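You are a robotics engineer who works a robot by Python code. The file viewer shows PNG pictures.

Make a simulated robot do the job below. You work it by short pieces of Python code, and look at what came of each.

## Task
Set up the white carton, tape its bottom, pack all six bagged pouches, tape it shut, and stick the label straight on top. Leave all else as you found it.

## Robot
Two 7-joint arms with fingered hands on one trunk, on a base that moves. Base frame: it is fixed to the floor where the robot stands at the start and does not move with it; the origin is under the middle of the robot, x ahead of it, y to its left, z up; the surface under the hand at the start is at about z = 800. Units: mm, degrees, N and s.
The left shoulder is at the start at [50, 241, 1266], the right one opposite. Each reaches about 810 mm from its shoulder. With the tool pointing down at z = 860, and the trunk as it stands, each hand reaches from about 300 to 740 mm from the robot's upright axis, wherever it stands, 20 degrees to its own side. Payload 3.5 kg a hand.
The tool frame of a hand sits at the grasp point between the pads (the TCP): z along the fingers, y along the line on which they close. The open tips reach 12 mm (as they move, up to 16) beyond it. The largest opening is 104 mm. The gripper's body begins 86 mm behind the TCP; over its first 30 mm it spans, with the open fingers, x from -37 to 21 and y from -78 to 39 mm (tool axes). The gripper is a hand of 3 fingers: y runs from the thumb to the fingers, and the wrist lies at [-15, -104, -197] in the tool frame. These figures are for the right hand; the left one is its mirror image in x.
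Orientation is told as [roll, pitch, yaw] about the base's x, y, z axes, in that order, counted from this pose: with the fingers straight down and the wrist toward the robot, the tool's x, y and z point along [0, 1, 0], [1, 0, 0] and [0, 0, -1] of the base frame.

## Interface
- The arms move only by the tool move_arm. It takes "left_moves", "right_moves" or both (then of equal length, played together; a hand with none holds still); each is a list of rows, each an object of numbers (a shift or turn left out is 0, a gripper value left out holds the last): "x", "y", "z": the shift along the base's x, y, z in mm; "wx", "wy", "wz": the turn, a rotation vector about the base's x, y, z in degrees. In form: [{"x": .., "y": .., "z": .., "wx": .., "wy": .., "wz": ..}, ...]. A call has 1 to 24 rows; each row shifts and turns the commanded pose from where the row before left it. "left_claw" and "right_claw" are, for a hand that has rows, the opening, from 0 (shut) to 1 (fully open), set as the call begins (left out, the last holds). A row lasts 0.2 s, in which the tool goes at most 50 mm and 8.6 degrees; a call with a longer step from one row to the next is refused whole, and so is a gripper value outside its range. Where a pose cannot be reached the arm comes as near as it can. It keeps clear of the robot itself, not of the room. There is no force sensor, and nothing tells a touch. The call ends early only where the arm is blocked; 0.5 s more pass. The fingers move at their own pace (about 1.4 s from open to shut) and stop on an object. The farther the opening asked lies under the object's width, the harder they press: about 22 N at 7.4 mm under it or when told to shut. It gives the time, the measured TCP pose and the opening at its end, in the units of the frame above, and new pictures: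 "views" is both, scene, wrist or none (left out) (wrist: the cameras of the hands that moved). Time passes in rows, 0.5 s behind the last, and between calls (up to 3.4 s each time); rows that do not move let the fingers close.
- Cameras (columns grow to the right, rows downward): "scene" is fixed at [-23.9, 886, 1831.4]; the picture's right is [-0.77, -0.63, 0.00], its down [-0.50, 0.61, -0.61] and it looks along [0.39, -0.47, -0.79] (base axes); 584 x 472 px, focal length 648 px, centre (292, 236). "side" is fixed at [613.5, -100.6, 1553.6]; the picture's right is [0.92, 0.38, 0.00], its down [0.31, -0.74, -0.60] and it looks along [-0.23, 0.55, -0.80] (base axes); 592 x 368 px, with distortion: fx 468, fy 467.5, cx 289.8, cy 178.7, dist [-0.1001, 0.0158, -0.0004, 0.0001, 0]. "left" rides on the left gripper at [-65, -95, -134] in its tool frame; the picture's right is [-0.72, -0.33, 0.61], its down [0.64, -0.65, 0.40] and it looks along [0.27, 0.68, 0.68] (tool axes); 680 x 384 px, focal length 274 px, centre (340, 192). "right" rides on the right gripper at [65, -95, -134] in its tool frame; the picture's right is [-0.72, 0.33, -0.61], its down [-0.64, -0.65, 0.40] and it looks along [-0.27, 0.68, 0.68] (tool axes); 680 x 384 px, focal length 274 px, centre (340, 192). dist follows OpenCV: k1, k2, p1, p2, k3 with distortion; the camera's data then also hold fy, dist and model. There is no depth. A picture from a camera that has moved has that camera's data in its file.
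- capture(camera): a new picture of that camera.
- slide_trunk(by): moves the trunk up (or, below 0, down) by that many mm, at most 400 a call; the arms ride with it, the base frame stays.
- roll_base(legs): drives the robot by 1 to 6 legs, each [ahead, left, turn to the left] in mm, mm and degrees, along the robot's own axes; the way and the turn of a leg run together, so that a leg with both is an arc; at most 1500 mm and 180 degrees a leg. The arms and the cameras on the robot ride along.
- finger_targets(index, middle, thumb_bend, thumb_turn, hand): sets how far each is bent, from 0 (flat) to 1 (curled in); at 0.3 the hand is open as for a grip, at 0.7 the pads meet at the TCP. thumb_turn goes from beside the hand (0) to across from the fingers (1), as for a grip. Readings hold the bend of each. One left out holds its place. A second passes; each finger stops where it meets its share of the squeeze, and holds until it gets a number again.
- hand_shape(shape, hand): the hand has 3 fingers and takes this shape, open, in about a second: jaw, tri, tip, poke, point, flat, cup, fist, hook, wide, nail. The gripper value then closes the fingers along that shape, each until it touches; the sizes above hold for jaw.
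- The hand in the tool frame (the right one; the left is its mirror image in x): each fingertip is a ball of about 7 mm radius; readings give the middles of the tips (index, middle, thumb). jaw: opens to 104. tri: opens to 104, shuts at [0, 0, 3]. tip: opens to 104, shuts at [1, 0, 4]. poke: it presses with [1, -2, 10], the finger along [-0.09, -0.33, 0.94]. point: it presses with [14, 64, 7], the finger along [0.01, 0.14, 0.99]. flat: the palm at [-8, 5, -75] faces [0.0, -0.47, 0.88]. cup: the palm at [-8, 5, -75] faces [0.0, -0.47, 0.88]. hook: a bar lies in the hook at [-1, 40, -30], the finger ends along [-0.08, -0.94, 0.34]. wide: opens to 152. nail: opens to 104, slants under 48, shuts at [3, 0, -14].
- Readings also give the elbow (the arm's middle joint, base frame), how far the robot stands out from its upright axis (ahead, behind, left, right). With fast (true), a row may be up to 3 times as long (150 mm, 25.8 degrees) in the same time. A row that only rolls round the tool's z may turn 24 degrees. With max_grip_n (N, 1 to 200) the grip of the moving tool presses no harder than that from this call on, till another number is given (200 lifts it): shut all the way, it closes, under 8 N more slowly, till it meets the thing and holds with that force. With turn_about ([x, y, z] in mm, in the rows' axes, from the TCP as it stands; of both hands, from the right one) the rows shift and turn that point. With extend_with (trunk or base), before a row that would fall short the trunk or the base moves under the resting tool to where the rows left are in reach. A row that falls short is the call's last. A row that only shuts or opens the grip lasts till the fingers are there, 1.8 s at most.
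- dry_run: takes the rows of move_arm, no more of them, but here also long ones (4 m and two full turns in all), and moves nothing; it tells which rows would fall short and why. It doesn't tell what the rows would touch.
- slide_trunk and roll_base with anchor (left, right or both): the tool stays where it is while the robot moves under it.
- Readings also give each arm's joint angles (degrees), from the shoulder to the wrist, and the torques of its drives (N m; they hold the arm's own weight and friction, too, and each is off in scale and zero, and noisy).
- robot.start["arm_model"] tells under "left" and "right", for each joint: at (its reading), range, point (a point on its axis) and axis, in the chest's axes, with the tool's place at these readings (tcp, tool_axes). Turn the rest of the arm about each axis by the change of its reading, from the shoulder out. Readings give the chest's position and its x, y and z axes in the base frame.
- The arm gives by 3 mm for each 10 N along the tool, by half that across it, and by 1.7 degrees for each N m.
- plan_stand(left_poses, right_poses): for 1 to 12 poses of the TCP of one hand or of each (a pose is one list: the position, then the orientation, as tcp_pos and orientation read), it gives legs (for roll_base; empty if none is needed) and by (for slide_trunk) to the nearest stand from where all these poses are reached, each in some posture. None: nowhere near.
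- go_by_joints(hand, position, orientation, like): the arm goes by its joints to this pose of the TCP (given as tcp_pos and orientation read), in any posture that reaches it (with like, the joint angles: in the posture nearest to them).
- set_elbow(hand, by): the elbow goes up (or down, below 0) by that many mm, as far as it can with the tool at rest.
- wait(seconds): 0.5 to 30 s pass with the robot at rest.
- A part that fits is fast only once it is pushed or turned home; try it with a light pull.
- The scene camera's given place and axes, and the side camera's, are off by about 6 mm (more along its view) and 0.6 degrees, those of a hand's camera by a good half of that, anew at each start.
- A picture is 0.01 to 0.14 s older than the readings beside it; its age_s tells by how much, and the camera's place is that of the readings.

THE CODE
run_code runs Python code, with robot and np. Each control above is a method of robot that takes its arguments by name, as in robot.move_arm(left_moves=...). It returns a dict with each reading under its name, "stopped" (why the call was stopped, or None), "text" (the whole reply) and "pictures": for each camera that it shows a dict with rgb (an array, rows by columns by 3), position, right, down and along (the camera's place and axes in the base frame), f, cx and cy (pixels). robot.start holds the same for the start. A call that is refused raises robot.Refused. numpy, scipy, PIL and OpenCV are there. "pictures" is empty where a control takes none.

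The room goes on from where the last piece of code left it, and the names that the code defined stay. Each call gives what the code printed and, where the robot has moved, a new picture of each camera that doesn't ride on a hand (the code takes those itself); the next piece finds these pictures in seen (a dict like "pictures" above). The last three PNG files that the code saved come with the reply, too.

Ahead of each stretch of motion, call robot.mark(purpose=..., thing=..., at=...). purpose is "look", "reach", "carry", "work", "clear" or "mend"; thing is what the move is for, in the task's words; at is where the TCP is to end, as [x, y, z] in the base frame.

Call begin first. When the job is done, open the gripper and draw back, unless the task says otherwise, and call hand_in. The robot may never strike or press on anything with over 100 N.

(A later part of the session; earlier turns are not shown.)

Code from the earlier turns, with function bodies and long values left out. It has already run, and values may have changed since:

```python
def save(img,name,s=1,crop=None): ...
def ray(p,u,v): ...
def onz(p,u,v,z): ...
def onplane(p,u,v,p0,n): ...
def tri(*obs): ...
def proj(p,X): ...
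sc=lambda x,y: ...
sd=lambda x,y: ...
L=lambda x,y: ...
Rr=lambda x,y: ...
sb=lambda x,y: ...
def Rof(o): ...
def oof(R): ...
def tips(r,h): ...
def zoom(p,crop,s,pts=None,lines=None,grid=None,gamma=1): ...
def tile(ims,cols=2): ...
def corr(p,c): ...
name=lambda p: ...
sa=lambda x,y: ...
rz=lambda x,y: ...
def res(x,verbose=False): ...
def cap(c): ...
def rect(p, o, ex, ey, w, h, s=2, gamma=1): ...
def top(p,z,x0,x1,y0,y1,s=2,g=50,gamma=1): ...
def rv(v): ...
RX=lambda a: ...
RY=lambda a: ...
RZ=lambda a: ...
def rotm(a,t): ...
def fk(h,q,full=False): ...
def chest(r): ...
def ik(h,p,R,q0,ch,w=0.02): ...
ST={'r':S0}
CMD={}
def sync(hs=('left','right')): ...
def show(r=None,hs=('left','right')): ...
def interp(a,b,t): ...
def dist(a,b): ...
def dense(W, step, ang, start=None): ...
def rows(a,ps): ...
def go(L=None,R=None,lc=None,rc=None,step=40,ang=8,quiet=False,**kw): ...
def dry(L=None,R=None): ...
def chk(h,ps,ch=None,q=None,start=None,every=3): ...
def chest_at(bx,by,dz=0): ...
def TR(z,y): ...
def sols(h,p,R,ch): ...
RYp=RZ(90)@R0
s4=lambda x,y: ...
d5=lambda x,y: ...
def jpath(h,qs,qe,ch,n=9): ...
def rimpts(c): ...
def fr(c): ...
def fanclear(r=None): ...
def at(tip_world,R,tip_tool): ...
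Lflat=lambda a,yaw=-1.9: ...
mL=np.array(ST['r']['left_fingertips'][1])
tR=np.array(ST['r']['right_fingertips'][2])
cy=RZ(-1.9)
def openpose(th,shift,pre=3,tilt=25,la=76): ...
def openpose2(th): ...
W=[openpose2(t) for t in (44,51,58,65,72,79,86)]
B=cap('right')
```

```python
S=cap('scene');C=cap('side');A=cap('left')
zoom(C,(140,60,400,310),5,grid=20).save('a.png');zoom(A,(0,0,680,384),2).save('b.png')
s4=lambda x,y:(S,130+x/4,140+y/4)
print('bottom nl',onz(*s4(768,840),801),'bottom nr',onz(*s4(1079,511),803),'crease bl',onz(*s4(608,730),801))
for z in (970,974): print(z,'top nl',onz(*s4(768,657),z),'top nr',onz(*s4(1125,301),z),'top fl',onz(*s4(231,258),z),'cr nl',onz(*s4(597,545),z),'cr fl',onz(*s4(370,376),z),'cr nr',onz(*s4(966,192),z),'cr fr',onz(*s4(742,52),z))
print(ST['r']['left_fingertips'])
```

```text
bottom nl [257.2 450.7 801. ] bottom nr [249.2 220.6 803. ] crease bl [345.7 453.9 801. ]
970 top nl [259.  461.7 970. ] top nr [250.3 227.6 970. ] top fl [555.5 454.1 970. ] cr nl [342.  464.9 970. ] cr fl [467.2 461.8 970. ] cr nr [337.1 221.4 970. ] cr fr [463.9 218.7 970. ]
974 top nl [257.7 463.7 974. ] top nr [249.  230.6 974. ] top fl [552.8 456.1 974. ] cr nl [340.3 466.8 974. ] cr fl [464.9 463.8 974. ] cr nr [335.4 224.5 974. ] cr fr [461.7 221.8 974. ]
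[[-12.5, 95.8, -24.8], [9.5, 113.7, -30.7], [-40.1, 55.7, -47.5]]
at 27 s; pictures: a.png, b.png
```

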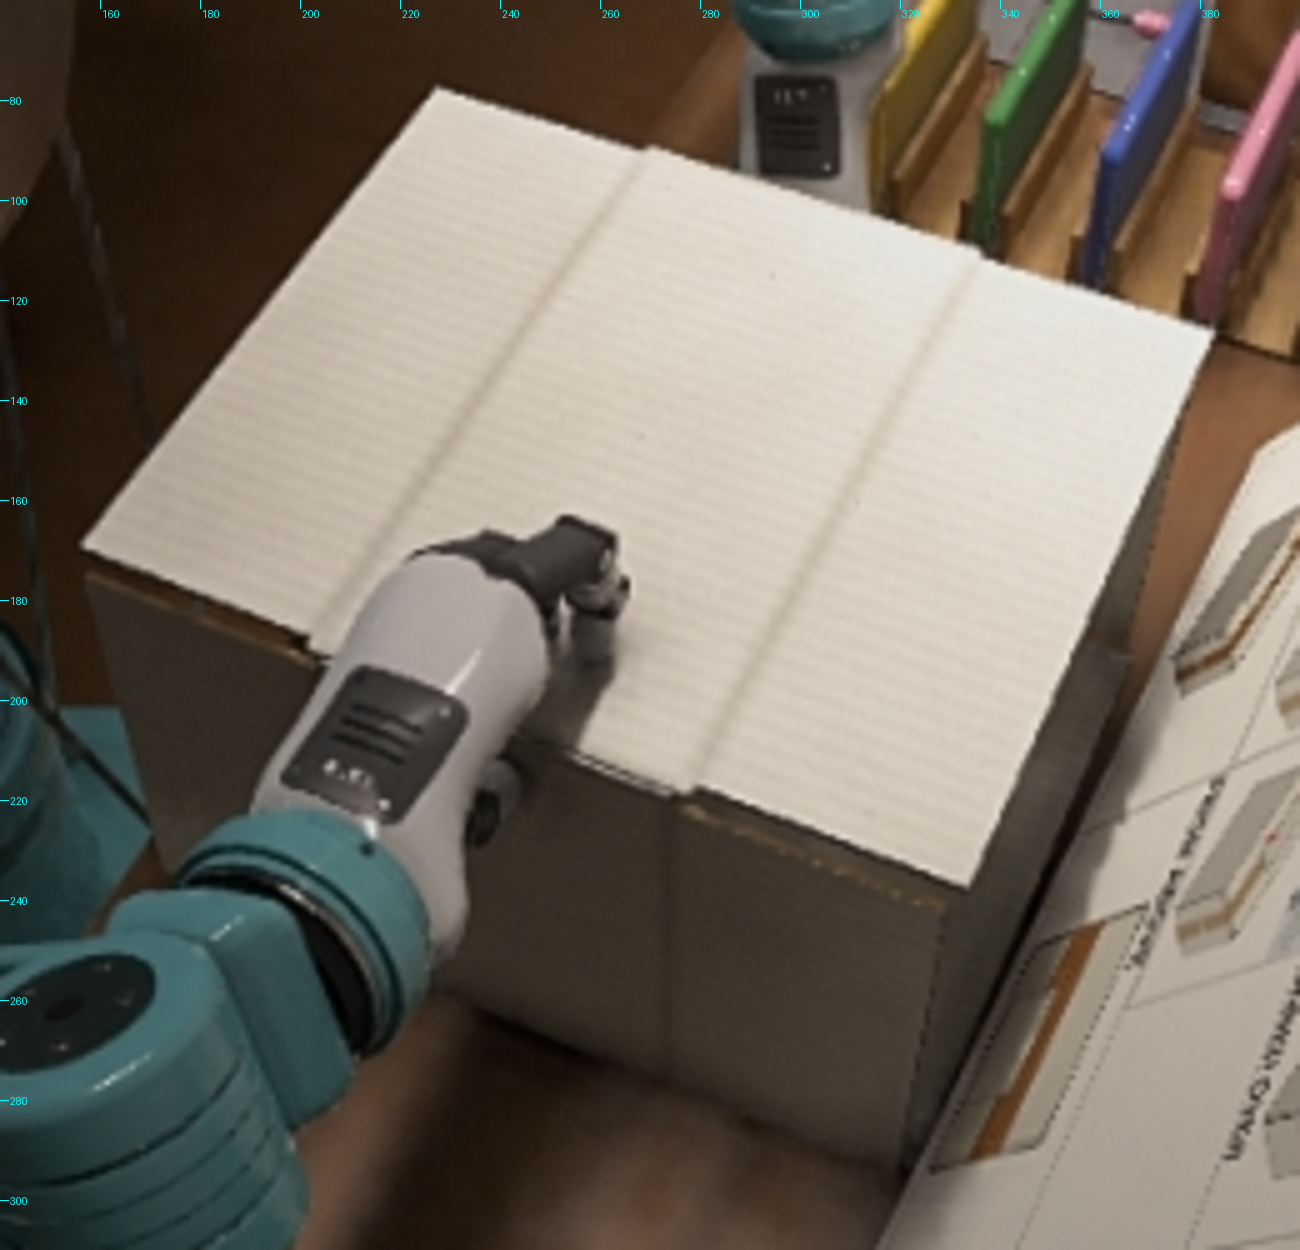

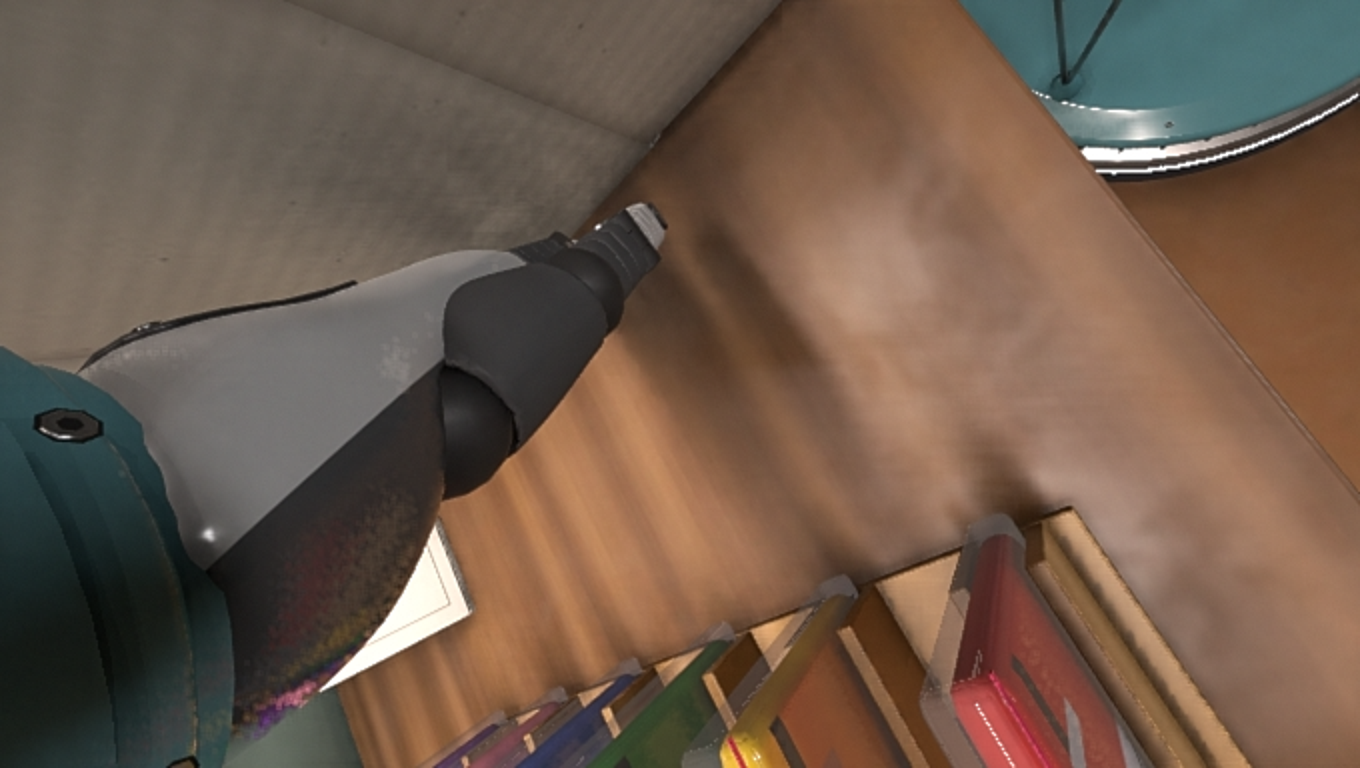

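```python
W=[openpose2(t) for t in (93,99,104)]
W=[((w[0][0]+[0,0,2.5],w[0][1]),(w[1][0]+[0,0,0],w[1][1])) for w in W]
robot.mark(purpose='work',thing='white carton',at=[float(v) for v in W[-1][1][0]])
go([w[0] for w in W],[w[1] for w in W],step=20);print(tips(ST['r'],'left'),tips(ST['r'],'right'),fanclear())
S=cap('scene');zoom(S,(130,120,450,400),4).save('a.png')
```

```text
t 28.0 stopped: None base [-43.9, 321.9, 0.1] chest [-9.4, 322.4, 1259.3]
  left [384.9 576.4 827.6] [12.1, 20.5, -77.6] gap 0.2 bend [0.0, 0.0, 0.71, 0.0] err [ 0.4 -0.7 -0.9] [-0.1  0.1  0.2] 
    q [28.4, 43.4, -41.1, 104.1, 50.4, -73.5, -44.8] tq [8.27, 4.58, 4.82, 3.61, 0.25, 0.43, -0.07] elb [119.7, 758.5, 1052.8]
  right [403.7 275.4 966.5] [-0.3, -33.1, 88.0] gap 32.7 bend [0.59, 0.58, 0.58, 1.0] err [-0.7  0.2  1.7] [ 0.1 -0.3 -0.2] 
    q [33.1, 26.8, -30.0, 93.6, 97.1, -67.0, -63.5] tq [10.43, 0.93, 3.33, 4.32, 0.72, 0.43, 0.08] elb [164.0, -40.3, 1023.5]
[[388.8 477.6 814.3]
 [414.1 472.1 810.5]
 [350.9 501.9 843.7]] [[397.8 296.3 976.3]
 [415.3 296.7 975.6]
 [403.1 256.5 950.2]] 123
at 28 s; pictures: scene, side, a.png
```

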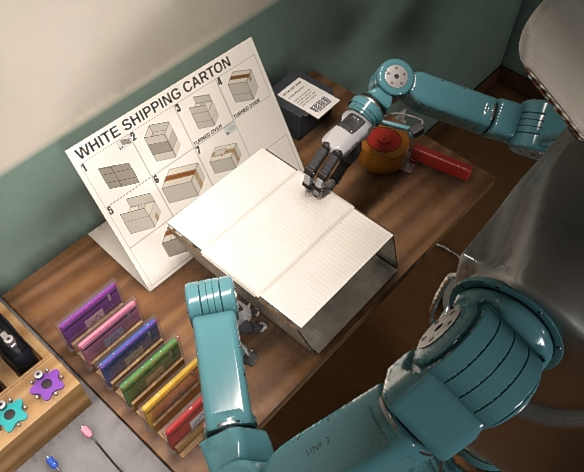

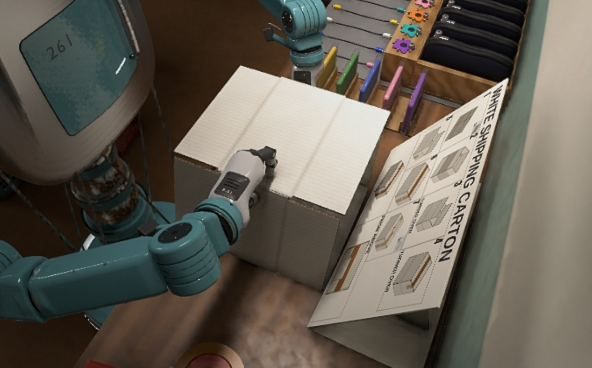

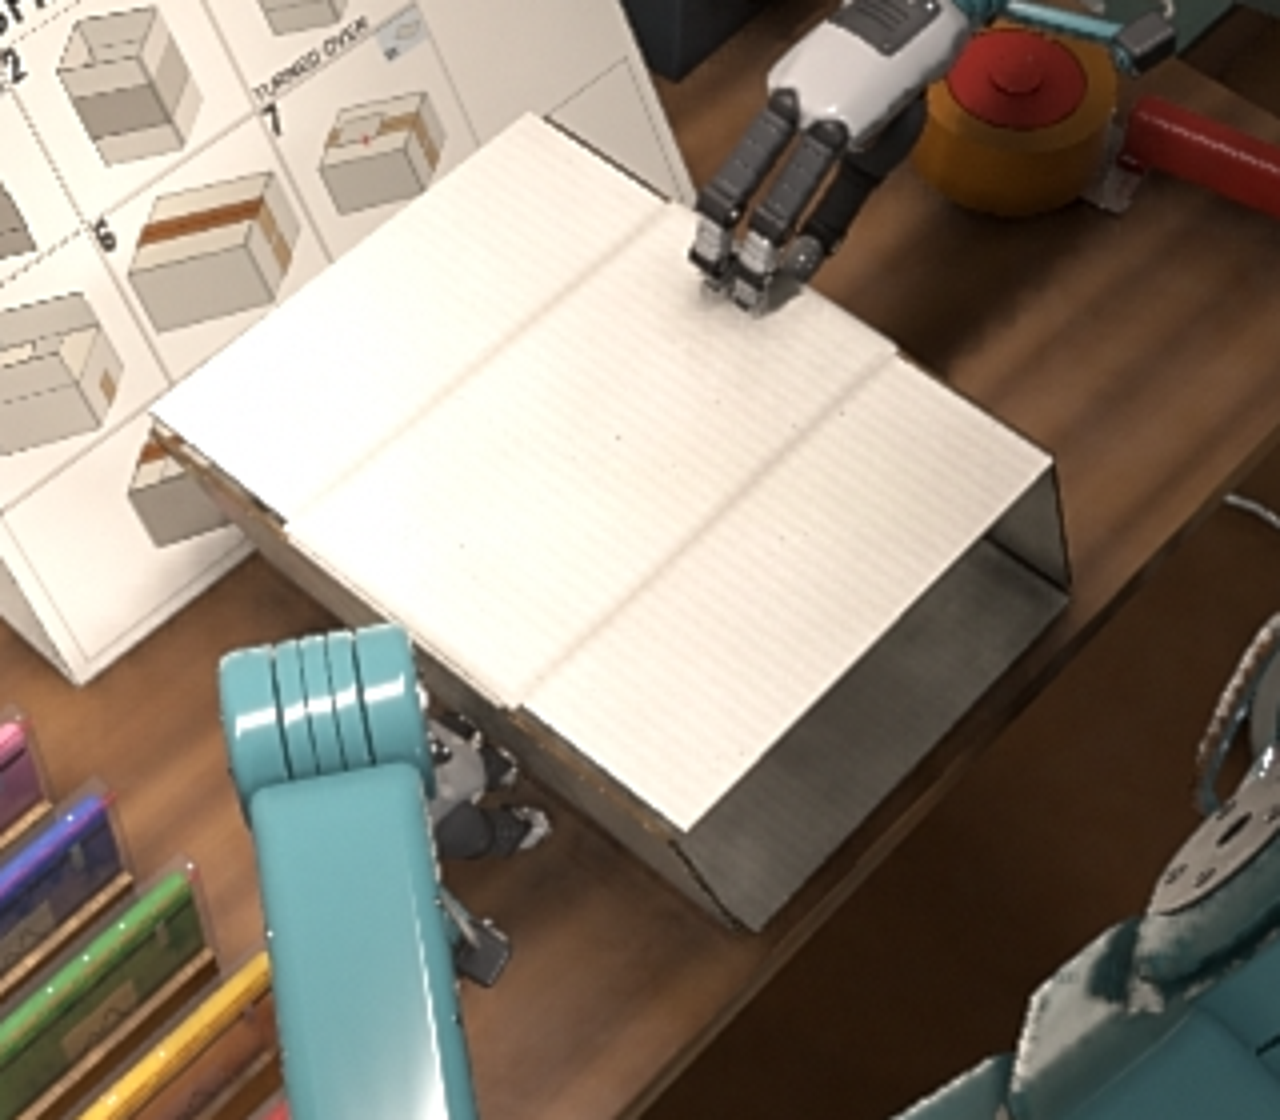

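```python
p,R=CMD['right']
robot.mark(purpose='clear',thing='white carton',at=[400,195,1000])
go(R=[(p+[-1,-40,14],R),(p+[-3,-80,35],R)],step=22)
S=cap('scene');zoom(S,(130,120,450,400),4).save('a.png');C=cap('side');zoom(C,(140,60,400,310),5,grid=20).save('b.png')
```

```text
t 29.8 stopped: None base [-43.9, 321.9, 0.1] chest [-9.3, 322.5, 1259.3]
  right [ 402.6  195.6 1000.4] [-0.3, -33.1, 88.0] gap 36.3 bend [0.56, 0.56, 0.56, 1.0] err [1.2 0.4 0.6] [ 0.1 -0.3 -0.2] 
    q [32.3, 35.8, -22.0, 95.5, 106.0, -74.3, -64.8] tq [10.7, 3.66, 3.69, 3.24, 0.79, 0.27, 0.2] elb [149.4, -89.1, 1047.0]
at 30 s; pictures: scene, side, a.png, b.png
```

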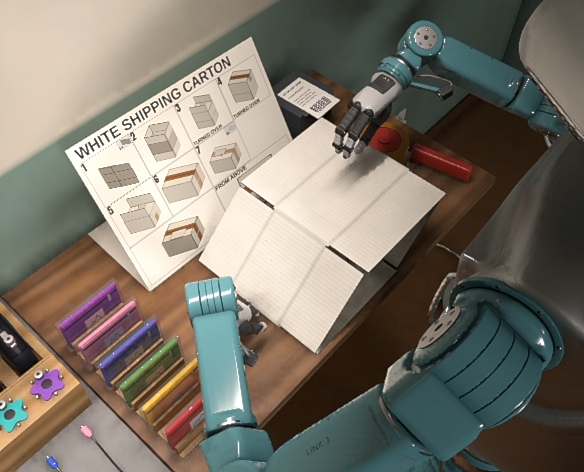

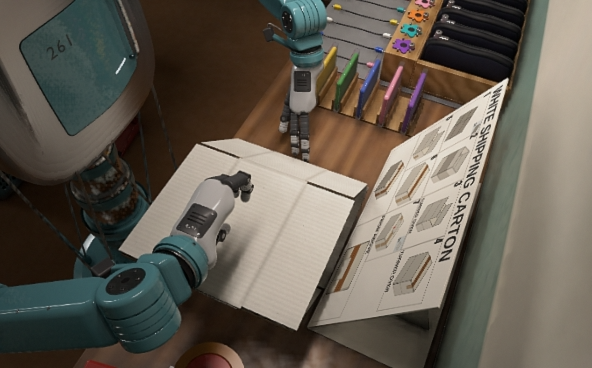

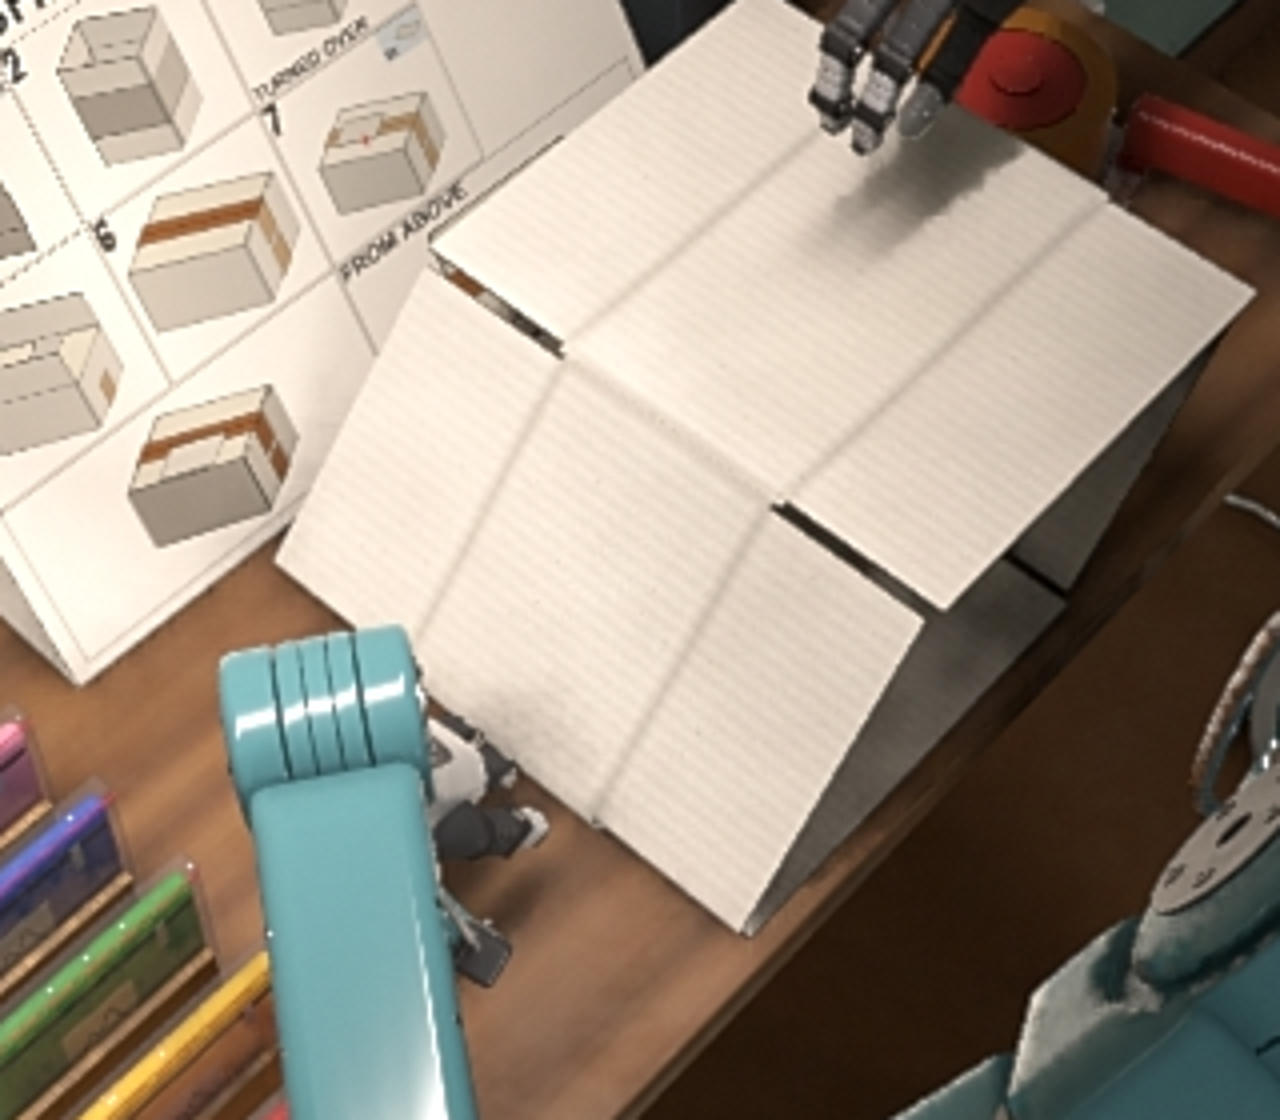

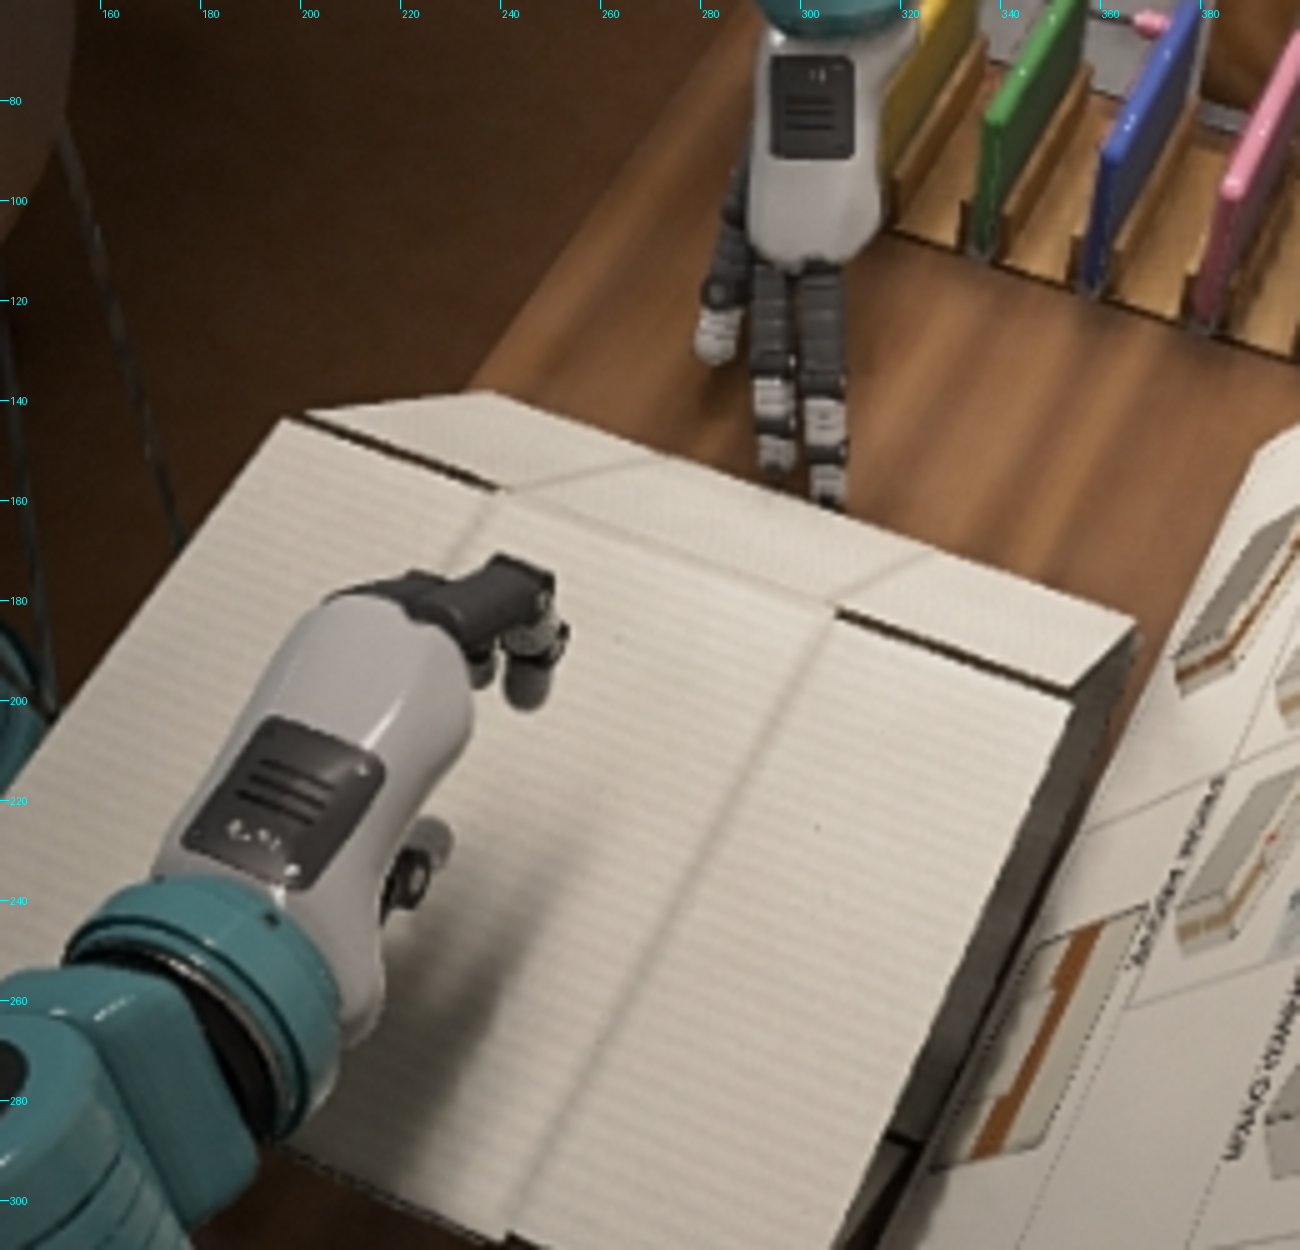

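```python
s4=lambda x,y:(S,130+x/4,120+y/4);d5=lambda x,y:(C,140+x/5,60+y/5)
print('top cr nl',tri(s4(775,507),d5(500,489)),'top cr fl',tri(s4(563,353),d5(835,611)))
print('top nl',tri(s4(945,610),d5(283,420)),'top fl',tri(s4(430,241),d5(1073,706)))
print('bot cr nl',onz(*s4(596,826),802),'bot fl',onz(*s4(277,558),804),'bot nl',onz(*s4(745,932),804))
print('top cr nr',onz(*s4(1106,192),940),'top cr fr',onz(*d5(505,1243),940))
```

```text
top cr nl (array([339.5, 343.8, 921.7]), array([3.8, 3.8])) top cr fl (array([465.6, 338.7, 921.3]), array([2.7, 2.7]))
top nl (array([253.2, 341.2, 923.2]), array([2.5, 2.5])) top fl (array([552.6, 330.2, 925.4]), array([3.8, 3.8]))
bot cr nl [344.3 464.  802. ] bot fl [553.7 452.5 804. ] bot nl [260.5 462.9 804. ]
top cr nr [328.2 116.3 940. ] top cr fr [461.   89.8 940. ]
at 30 s; pictures: none, as the robot has not moved
```

```python
robot.mark(purpose='reach',thing='white carton',at=[392,110,935])
r=robot.roll_base(legs=[[0,75,0]],anchor='both');ST['r']=r;sync();show();print(fanclear())
Rq=RZ(-2)@RX(25)@RYp
go(R=[at([392,92,965],Rq,tR),at([392,86,930],Rq,tR),at([392,88,912],Rq,tR)],step=[45,30,18]);print(fanclear(),tips(ST['r'],'right'),tips(ST['r'],'left'))
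B=cap('right');zoom(B,(0,0,680,384),2,gamma=0.7,lines=[[[331,103,921],[457,99,921]]]).save('b.png')
```

```text
t 32.3 stopped: None base [-40.8, 393.4, 0.1] chest [-8.3, 395.0, 1259.7]
  left [384.2 572.5 827.9] [12.2, 20.7, -77.6] gap 0.2 bend [0.0, 0.0, 0.71, 0.0] err [0. 0. 0.] [0. 0. 0.] 
    q [31.7, 33.3, -46.3, 103.9, 42.3, -78.3, -37.1] tq [8.67, 3.28, 4.57, 4.36, 0.24, 0.42, -0.04] elb [146.9, 784.9, 1030.2]
  right [ 402.9  192.4 1000.2] [-0.2, -33.2, 87.9] gap 36.9 bend [0.56, 0.56, 0.55, 1.0] err [0. 0. 0.] [0. 0. 0.] 
    q [30.7, 41.5, -15.9, 89.2, 112.7, -81.9, -72.1] tq [10.86, 4.81, 3.73, 3.1, 0.74, 0.22, 0.1] elb [135.2, -40.4, 1064.2]
134
t 33.9 stopped: None base [-40.8, 393.5, 0.1] chest [-8.5, 395.4, 1259.8]
  right [393.8 109.6 927.3] [-0.1, -24.7, 87.9] gap 37.5 bend [0.56, 0.56, 0.54, 1.0] err [ 0.9 -0.5  1.4] [-0.3 -0.1 -0.1] 
    q [27.9, 45.4, -15.4, 77.2, 109.0, -88.1, -85.7] tq [9.23, 5.34, 3.12, 3.28, 0.7, 0.21, 0.11] elb [121.9, -54.5, 1070.7]
111 [[389.  134.2 933.9]
 [405.7 133.6 934.3]
 [393.3  86.8 913.4]] [[387.7 474.4 814.5]
 [413.5 470.4 810.7]
 [349.9 498.5 844. ]]
at 34 s; pictures: scene, side, b.png
```

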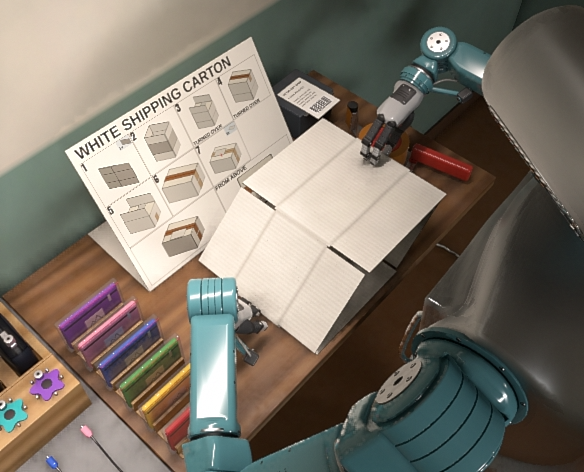

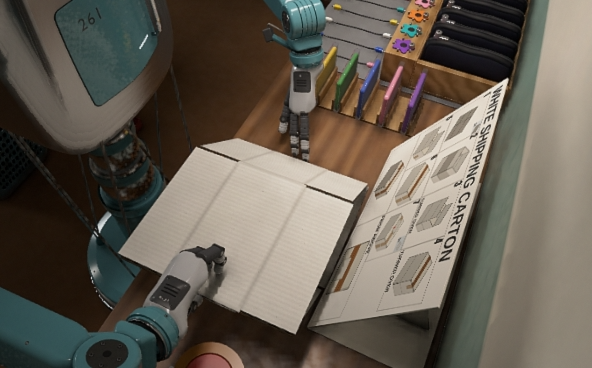

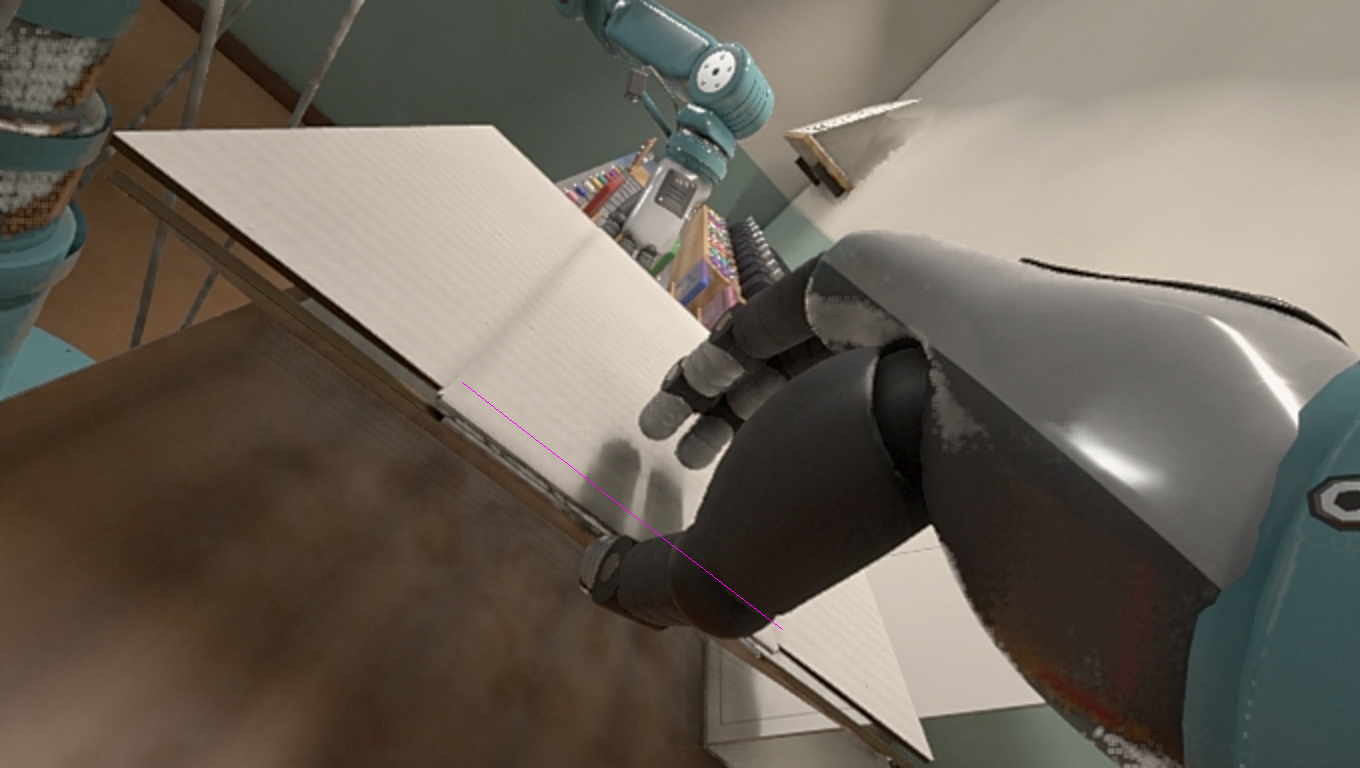

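```python
mL=np.array([9.8,108,-21.])
print(ST['r']['left_fingertips'],CMD['left'][0]+CMD['left'][1]@mL)
def openpose3(th):
    t=np.radians(th);I=lambda xs,ys:float(np.interp(th,xs,ys))
    ytip=I([45,85],[471,437]);la=I([45,110],[50,40]);tilt=I([45,85,110,150],[25,33,33,15])
    yL=ytip+I([45,60,90,110],[-5,-5,-8,-12])
    C=np.array([yL-241-171*np.cos(t),800+171*np.sin(t)+I([37,90,150],[3,1,4])])
    s=I([45,55,80],[4,9,21]);q=C+s*np.array([np.cos(t),-np.sin(t)])+7*np.array([-np.sin(t),-np.cos(t)])
    q[0]+=I([45,60,90,110],[4,8,4,1])
    return at([413,ytip,811.5],Lflat(la),mL),at([394+(q[0]-90)*0.033,q[0],q[1]],RZ(-2)@RX(tilt)@RYp,tR)
for t in (45,52,60,75,90,100,110,118,135,150):
    w=openpose3(t);print(t,w[0][0]+w[0][1]@mL,w[1][0]+w[1][1]@tR,w[1][0]+w[1][1]@[0,25,4.5],'cam',w[0][0]+w[0][1]@[-65,-95,-134])
W=[openpose3(t) for t in (50,58,66,74,82,90,97,104,111,118)]
robot.mark(purpose='work',thing='white carton',at=[float(v) for v in W[-1][1][0]])
go([w[0] for w in W],[w[1] for w in W],step=26);print(tips(ST['r'],'left'),tips(ST['r'],'right'),fanclear())
```

```text
[[-12.5, 95.8, -24.8], [11.2, 106.0, -19.4], [-40.1, 55.7, -47.5]] [412.6 467.1 810.9]
45 [413.  471.  811.5] [394.5 106.  915.8] [396.3 152.6 936.3] cam [285.  603.7 971.4]
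52 [413.  465.1 811.5] [394.9 118.7 927. ] [396.7 164.8 948.5] cam [285.1 600.7 969. ]
60 [413.  458.2 811.5] [395.5 134.4 936.8] [397.2 179.9 959.7] cam [285.2 597.3 966.1]
75 [413.  445.5 811.5] [396.2 157.8 947. ] [397.9 202.  972.1] cam [285.4 590.6 960.6]
90 [413.  437.  811.5] [397.1 185.  951. ] [398.7 228.3 977.7] cam [285.6 588.  954.8]
100 [413.  437.  811.5] [397.9 207.7 950.4] [399.5 251.  977.2] cam [285.7 591.8 950.8]
110 [413.  437.  811.5] [398.6 229.7 945.3] [400.2 273.  972.1] cam [285.8 595.5 946.7]
118 [413.  437.  811.5] [399.3 249.2 938.1] [400.9 294.1 962.1] cam [285.8 595.5 946.7]
135 [413.  437.  811.5] [400.5 286.1 914.3] [402.2 333.8 932. ] cam [285.8 595.5 946.7]
150 [413.  437.  811.5] [401.3 311.4 885.1] [403.1 360.8 897.1] cam [285.8 595.5 946.7]
t 36.7 stopped: None base [-40.8, 393.5, 0.1] chest [-8.2, 395.4, 1259.5]
  left [385.1 545.7 808.2] [9.7, 11.2, -78.4] gap 95.9 bend [0.0, 0.0, 0.71, 0.0] err [ 0.2  1.9 -1.7] [0.3 0.1 0.1] 
    q [28.7, 31.9, -44.1, 99.8, 48.1, -69.1, -41.5] tq [9.26, 1.89, 4.8, 5.5, 0.84, 0.97, -0.07] elb [135.3, 780.1, 1020.1]
  right [402.6 269.9 954.1] [-0.1, -29.3, 88.1] gap 32.8 bend [0.56, 0.59, 0.57, 1.0] err [ 2.5 -0.3  0.4] [-0.1 -0.1  0.1] 
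    q [30.5, 33.6, -23.8, 92.3, 100.7, -74.4, -68.2] tq [9.82, 3.03, 3.41, 4.09, 0.98, 0.4, 0.11] elb [144.8, -1.6, 1037.8]
[[388.6 446.2 810.7]
 [414.6 435.6 814.4]
 [351.1 475.  836.7]] [[397.7 293.9 962.6]
 [414.3 289.1 961.8]
 [402.  248.6 938.8]] 166
at 37 s; pictures: scene, side
```

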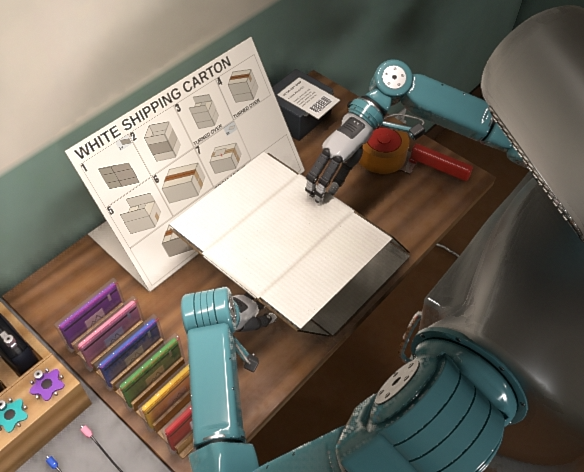

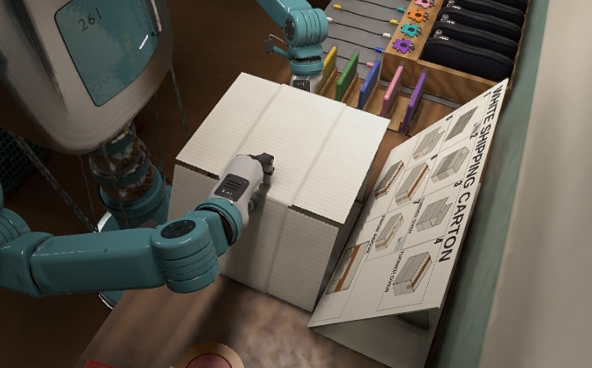

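```python
Lw=[at([413,y,z],Lflat(a),mL) for y,z,a in [(465,832,40),(500,862,40),(535,895,40),(560,930,40),(570,965,40),(572,990,40),(570,1005,40)]]
Rw=[openpose3(t)[1] for t in (121,124,128,133,139,145,150)]
robot.mark(purpose='work',thing='white carton',at=[float(v) for v in Rw[-1][0]])
go(Lw,Rw,step=48);print(tips(ST['r'],'left'),tips(ST['r'],'right'),fanclear())
```

```text
STOPPED stopped in row 8 (right hand): the arm was blocked; the commanded pose is now the measured one
t 39.1 stopped: stopped in row 8 (right hand): the arm was blocked; the commanded pose is now the measured one base [-40.6, 393.8, 0.1] chest [-10.2, 396.4, 1257.6]
  left [384.3 678.7 992.1] [9.7, 10.8, -78.4] gap 95.9 bend [0.0, 0.0, 0.71, 0.0] err [ -0.6   1.9 -11.3] [-0.1  0.   0.1] 
    q [37.8, 55.9, -26.7, 114.4, 78.4, -85.0, -43.5] tq [9.21, 7.12, 5.63, 2.36, 0.32, 0.4, 0.01] elb [129.9, 880.9, 1118.4]
  right [408.  332.3 930. ] [-1.0, -19.3, 87.9] gap 34.6 bend [0.54, 0.54, 0.57, 1.0] err [ 5.8 -3.2 35. ] [ 4.3 -1.1 -0.4] 
    q [36.4, 27.0, -34.2, 93.4, 84.8, -70.6, -57.0] tq [9.74, 0.34, 1.35, 2.24, 0.3, -0.17, 0.17] elb [174.3, 33.1, 1033.3]
[[ 387.8  579.2  995.3]
 [ 413.9  574.4  991.7]
 [ 350.3  608.2 1021. ]] [[402.5 359.1 934.1]
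 [420.1 359.  934.7]
 [407.3 308.6 918.6]] 196
at 39 s; pictures: scene, side
```

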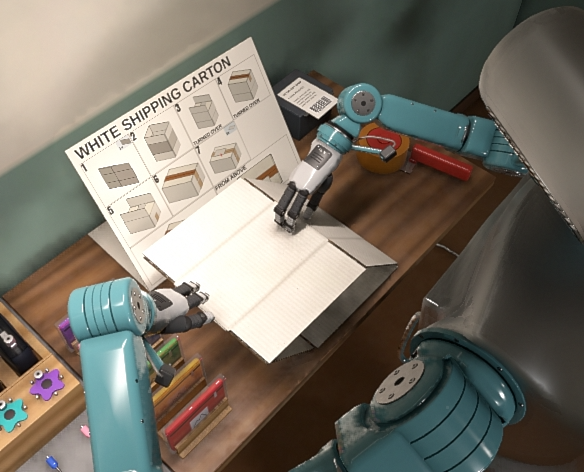

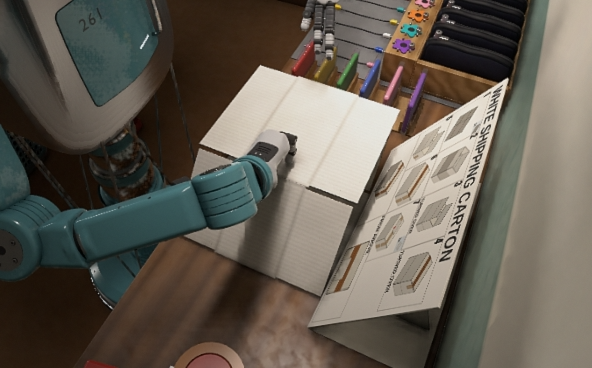

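```python
S=cap('scene');zoom(S,(130,120,450,400),4).save('a.png')
Rw=[]
for t,dz in ((125,8),(115,8),(105,8),(95,8),(85,10)):
    p,R=openpose3(t)[1];Rw.append((p+[3,25,dz],R))
print([w[0] for w in Rw])
robot.mark(purpose='clear',thing='white carton',at=[float(v) for v in Rw[-1][0]])
go(R=Rw,step=16);print(tips(ST['r'],'right'),fanclear())
S=cap('scene');zoom(S,(130,120,450,400),4).save('b.png')
```

```text
[array([403.6, 312.1, 952.1]), array([402.8, 287.6, 965.2]), array([402. , 263.7, 973.3]), array([401.3, 241.3, 976.2]), array([400.5, 218. , 976.9])]
t 41.7 stopped: None base [-40.8, 393.6, 0.1] chest [-10.0, 396.1, 1258.1]
  right [399.9 217.9 974.5] [0.6, -32.2, 87.9] gap 36.8 bend [0.56, 0.56, 0.56, 1.0] err [-0.6 -0.1 -2.4] [-0.8  0.5  0.2] 
    q [29.5, 37.8, -17.3, 89.2, 108.4, -80.7, -72.2] tq [11.02, 4.37, 3.68, 3.17, 0.72, 0.32, 0.07] elb [133.9, -25.8, 1045.8]
[[394.7 240.5 985.3]
 [411.8 241.3 984.4]
 [400.  196.7 958.2]] 149
at 42 s; pictures: scene, side, a.png, b.png
```

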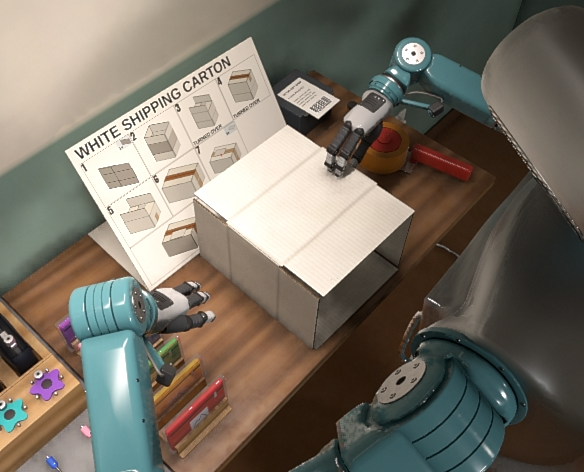

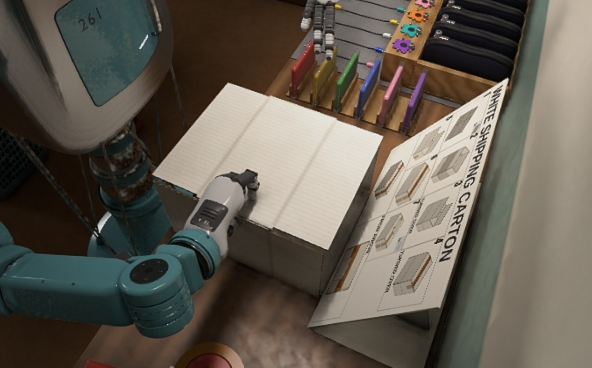

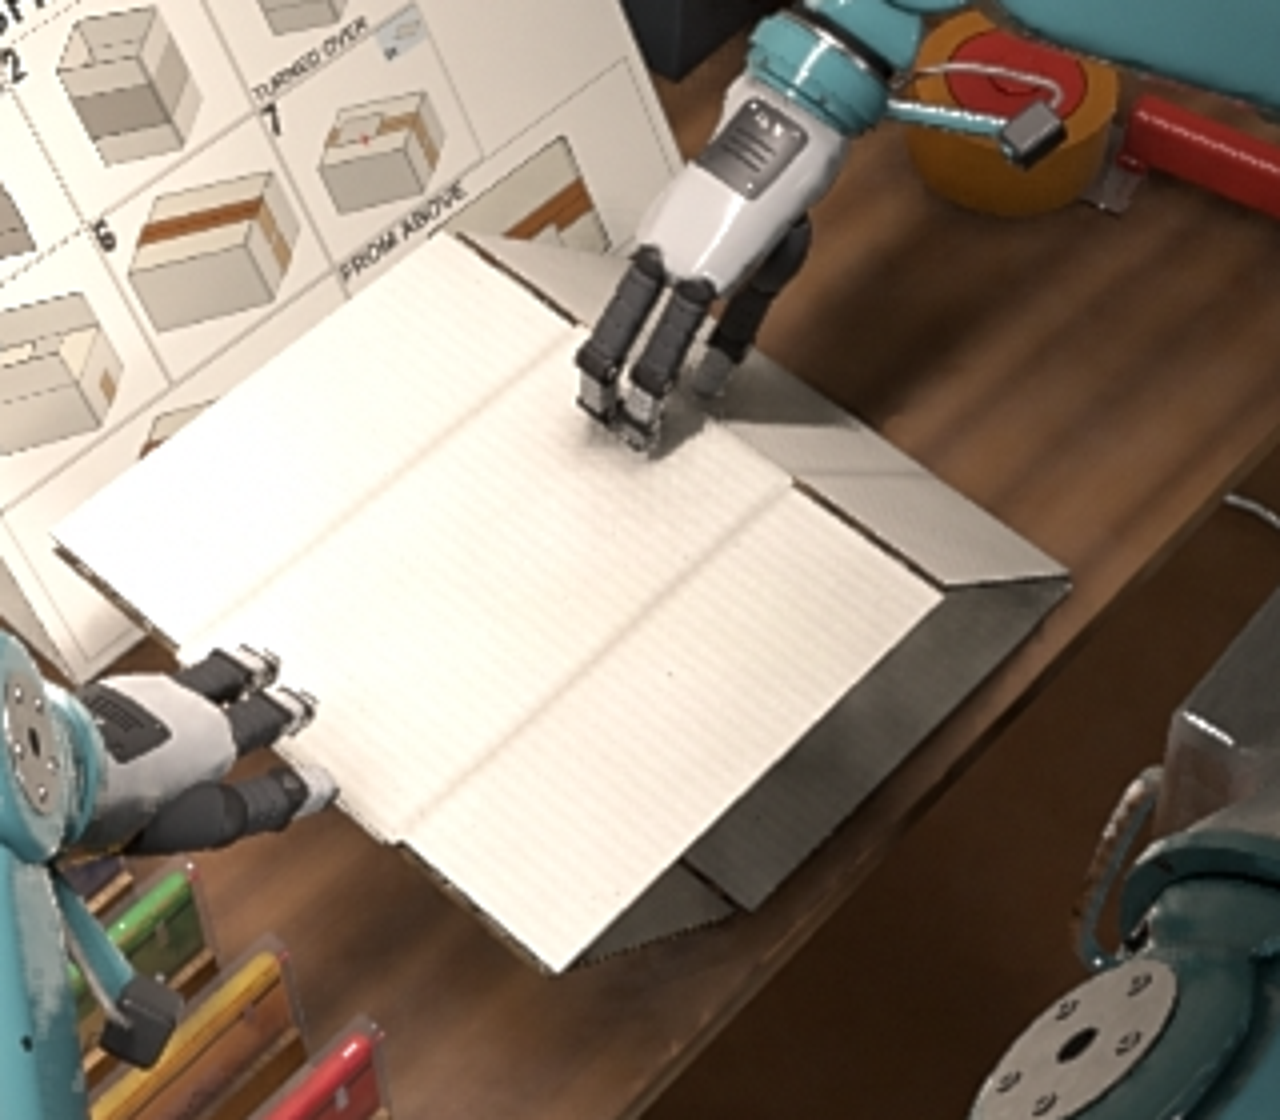

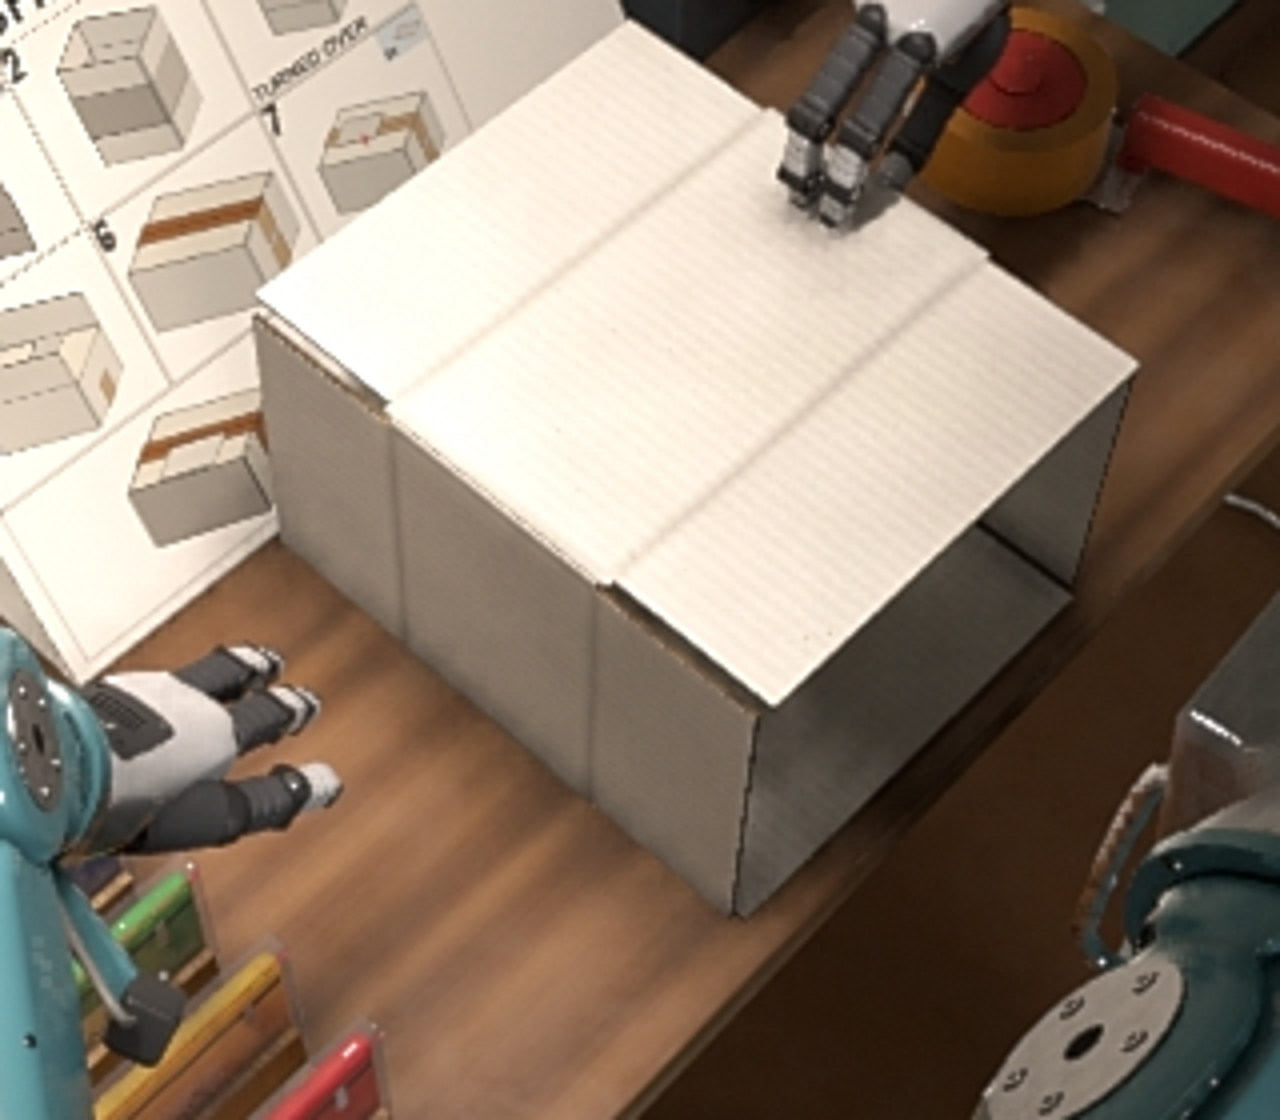

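```python
p,R=CMD['right']
robot.mark(purpose='clear',thing='white carton',at=[float(v) for v in p+[-2,-55,0]])
go(R=[(p+[-1,-30,-2],R),(p+[-2,-55,-4],R)],step=12);print(tips(ST['r'],'right'),fanclear())
S=cap('scene');zoom(S,(130,120,450,400),4).save('b.png');B=cap('right');zoom(B,(0,0,680,384),2,gamma=0.7).save('a.png')
```

```text
t 43.3 stopped: None base [-40.8, 393.6, 0.1] chest [-10.0, 396.1, 1258.1]
  right [398.2 162.2 970.3] [0.7, -32.2, 87.9] gap 36.8 bend [0.56, 0.56, 0.56, 1.0] err [-0.3 -0.8 -2.6] [-0.8  0.6  0.3] 
    q [28.8, 41.4, -13.7, 83.0, 112.2, -86.5, -78.2] tq [10.75, 5.7, 3.56, 2.93, 0.81, 0.13, 0.12] elb [130.7, -38.7, 1057.5]
[[393.  184.8 981.1]
 [410.1 185.6 980.2]
 [398.3 141.  954. ]] 130
at 43 s; pictures: scene, side, b.png, a.png
```

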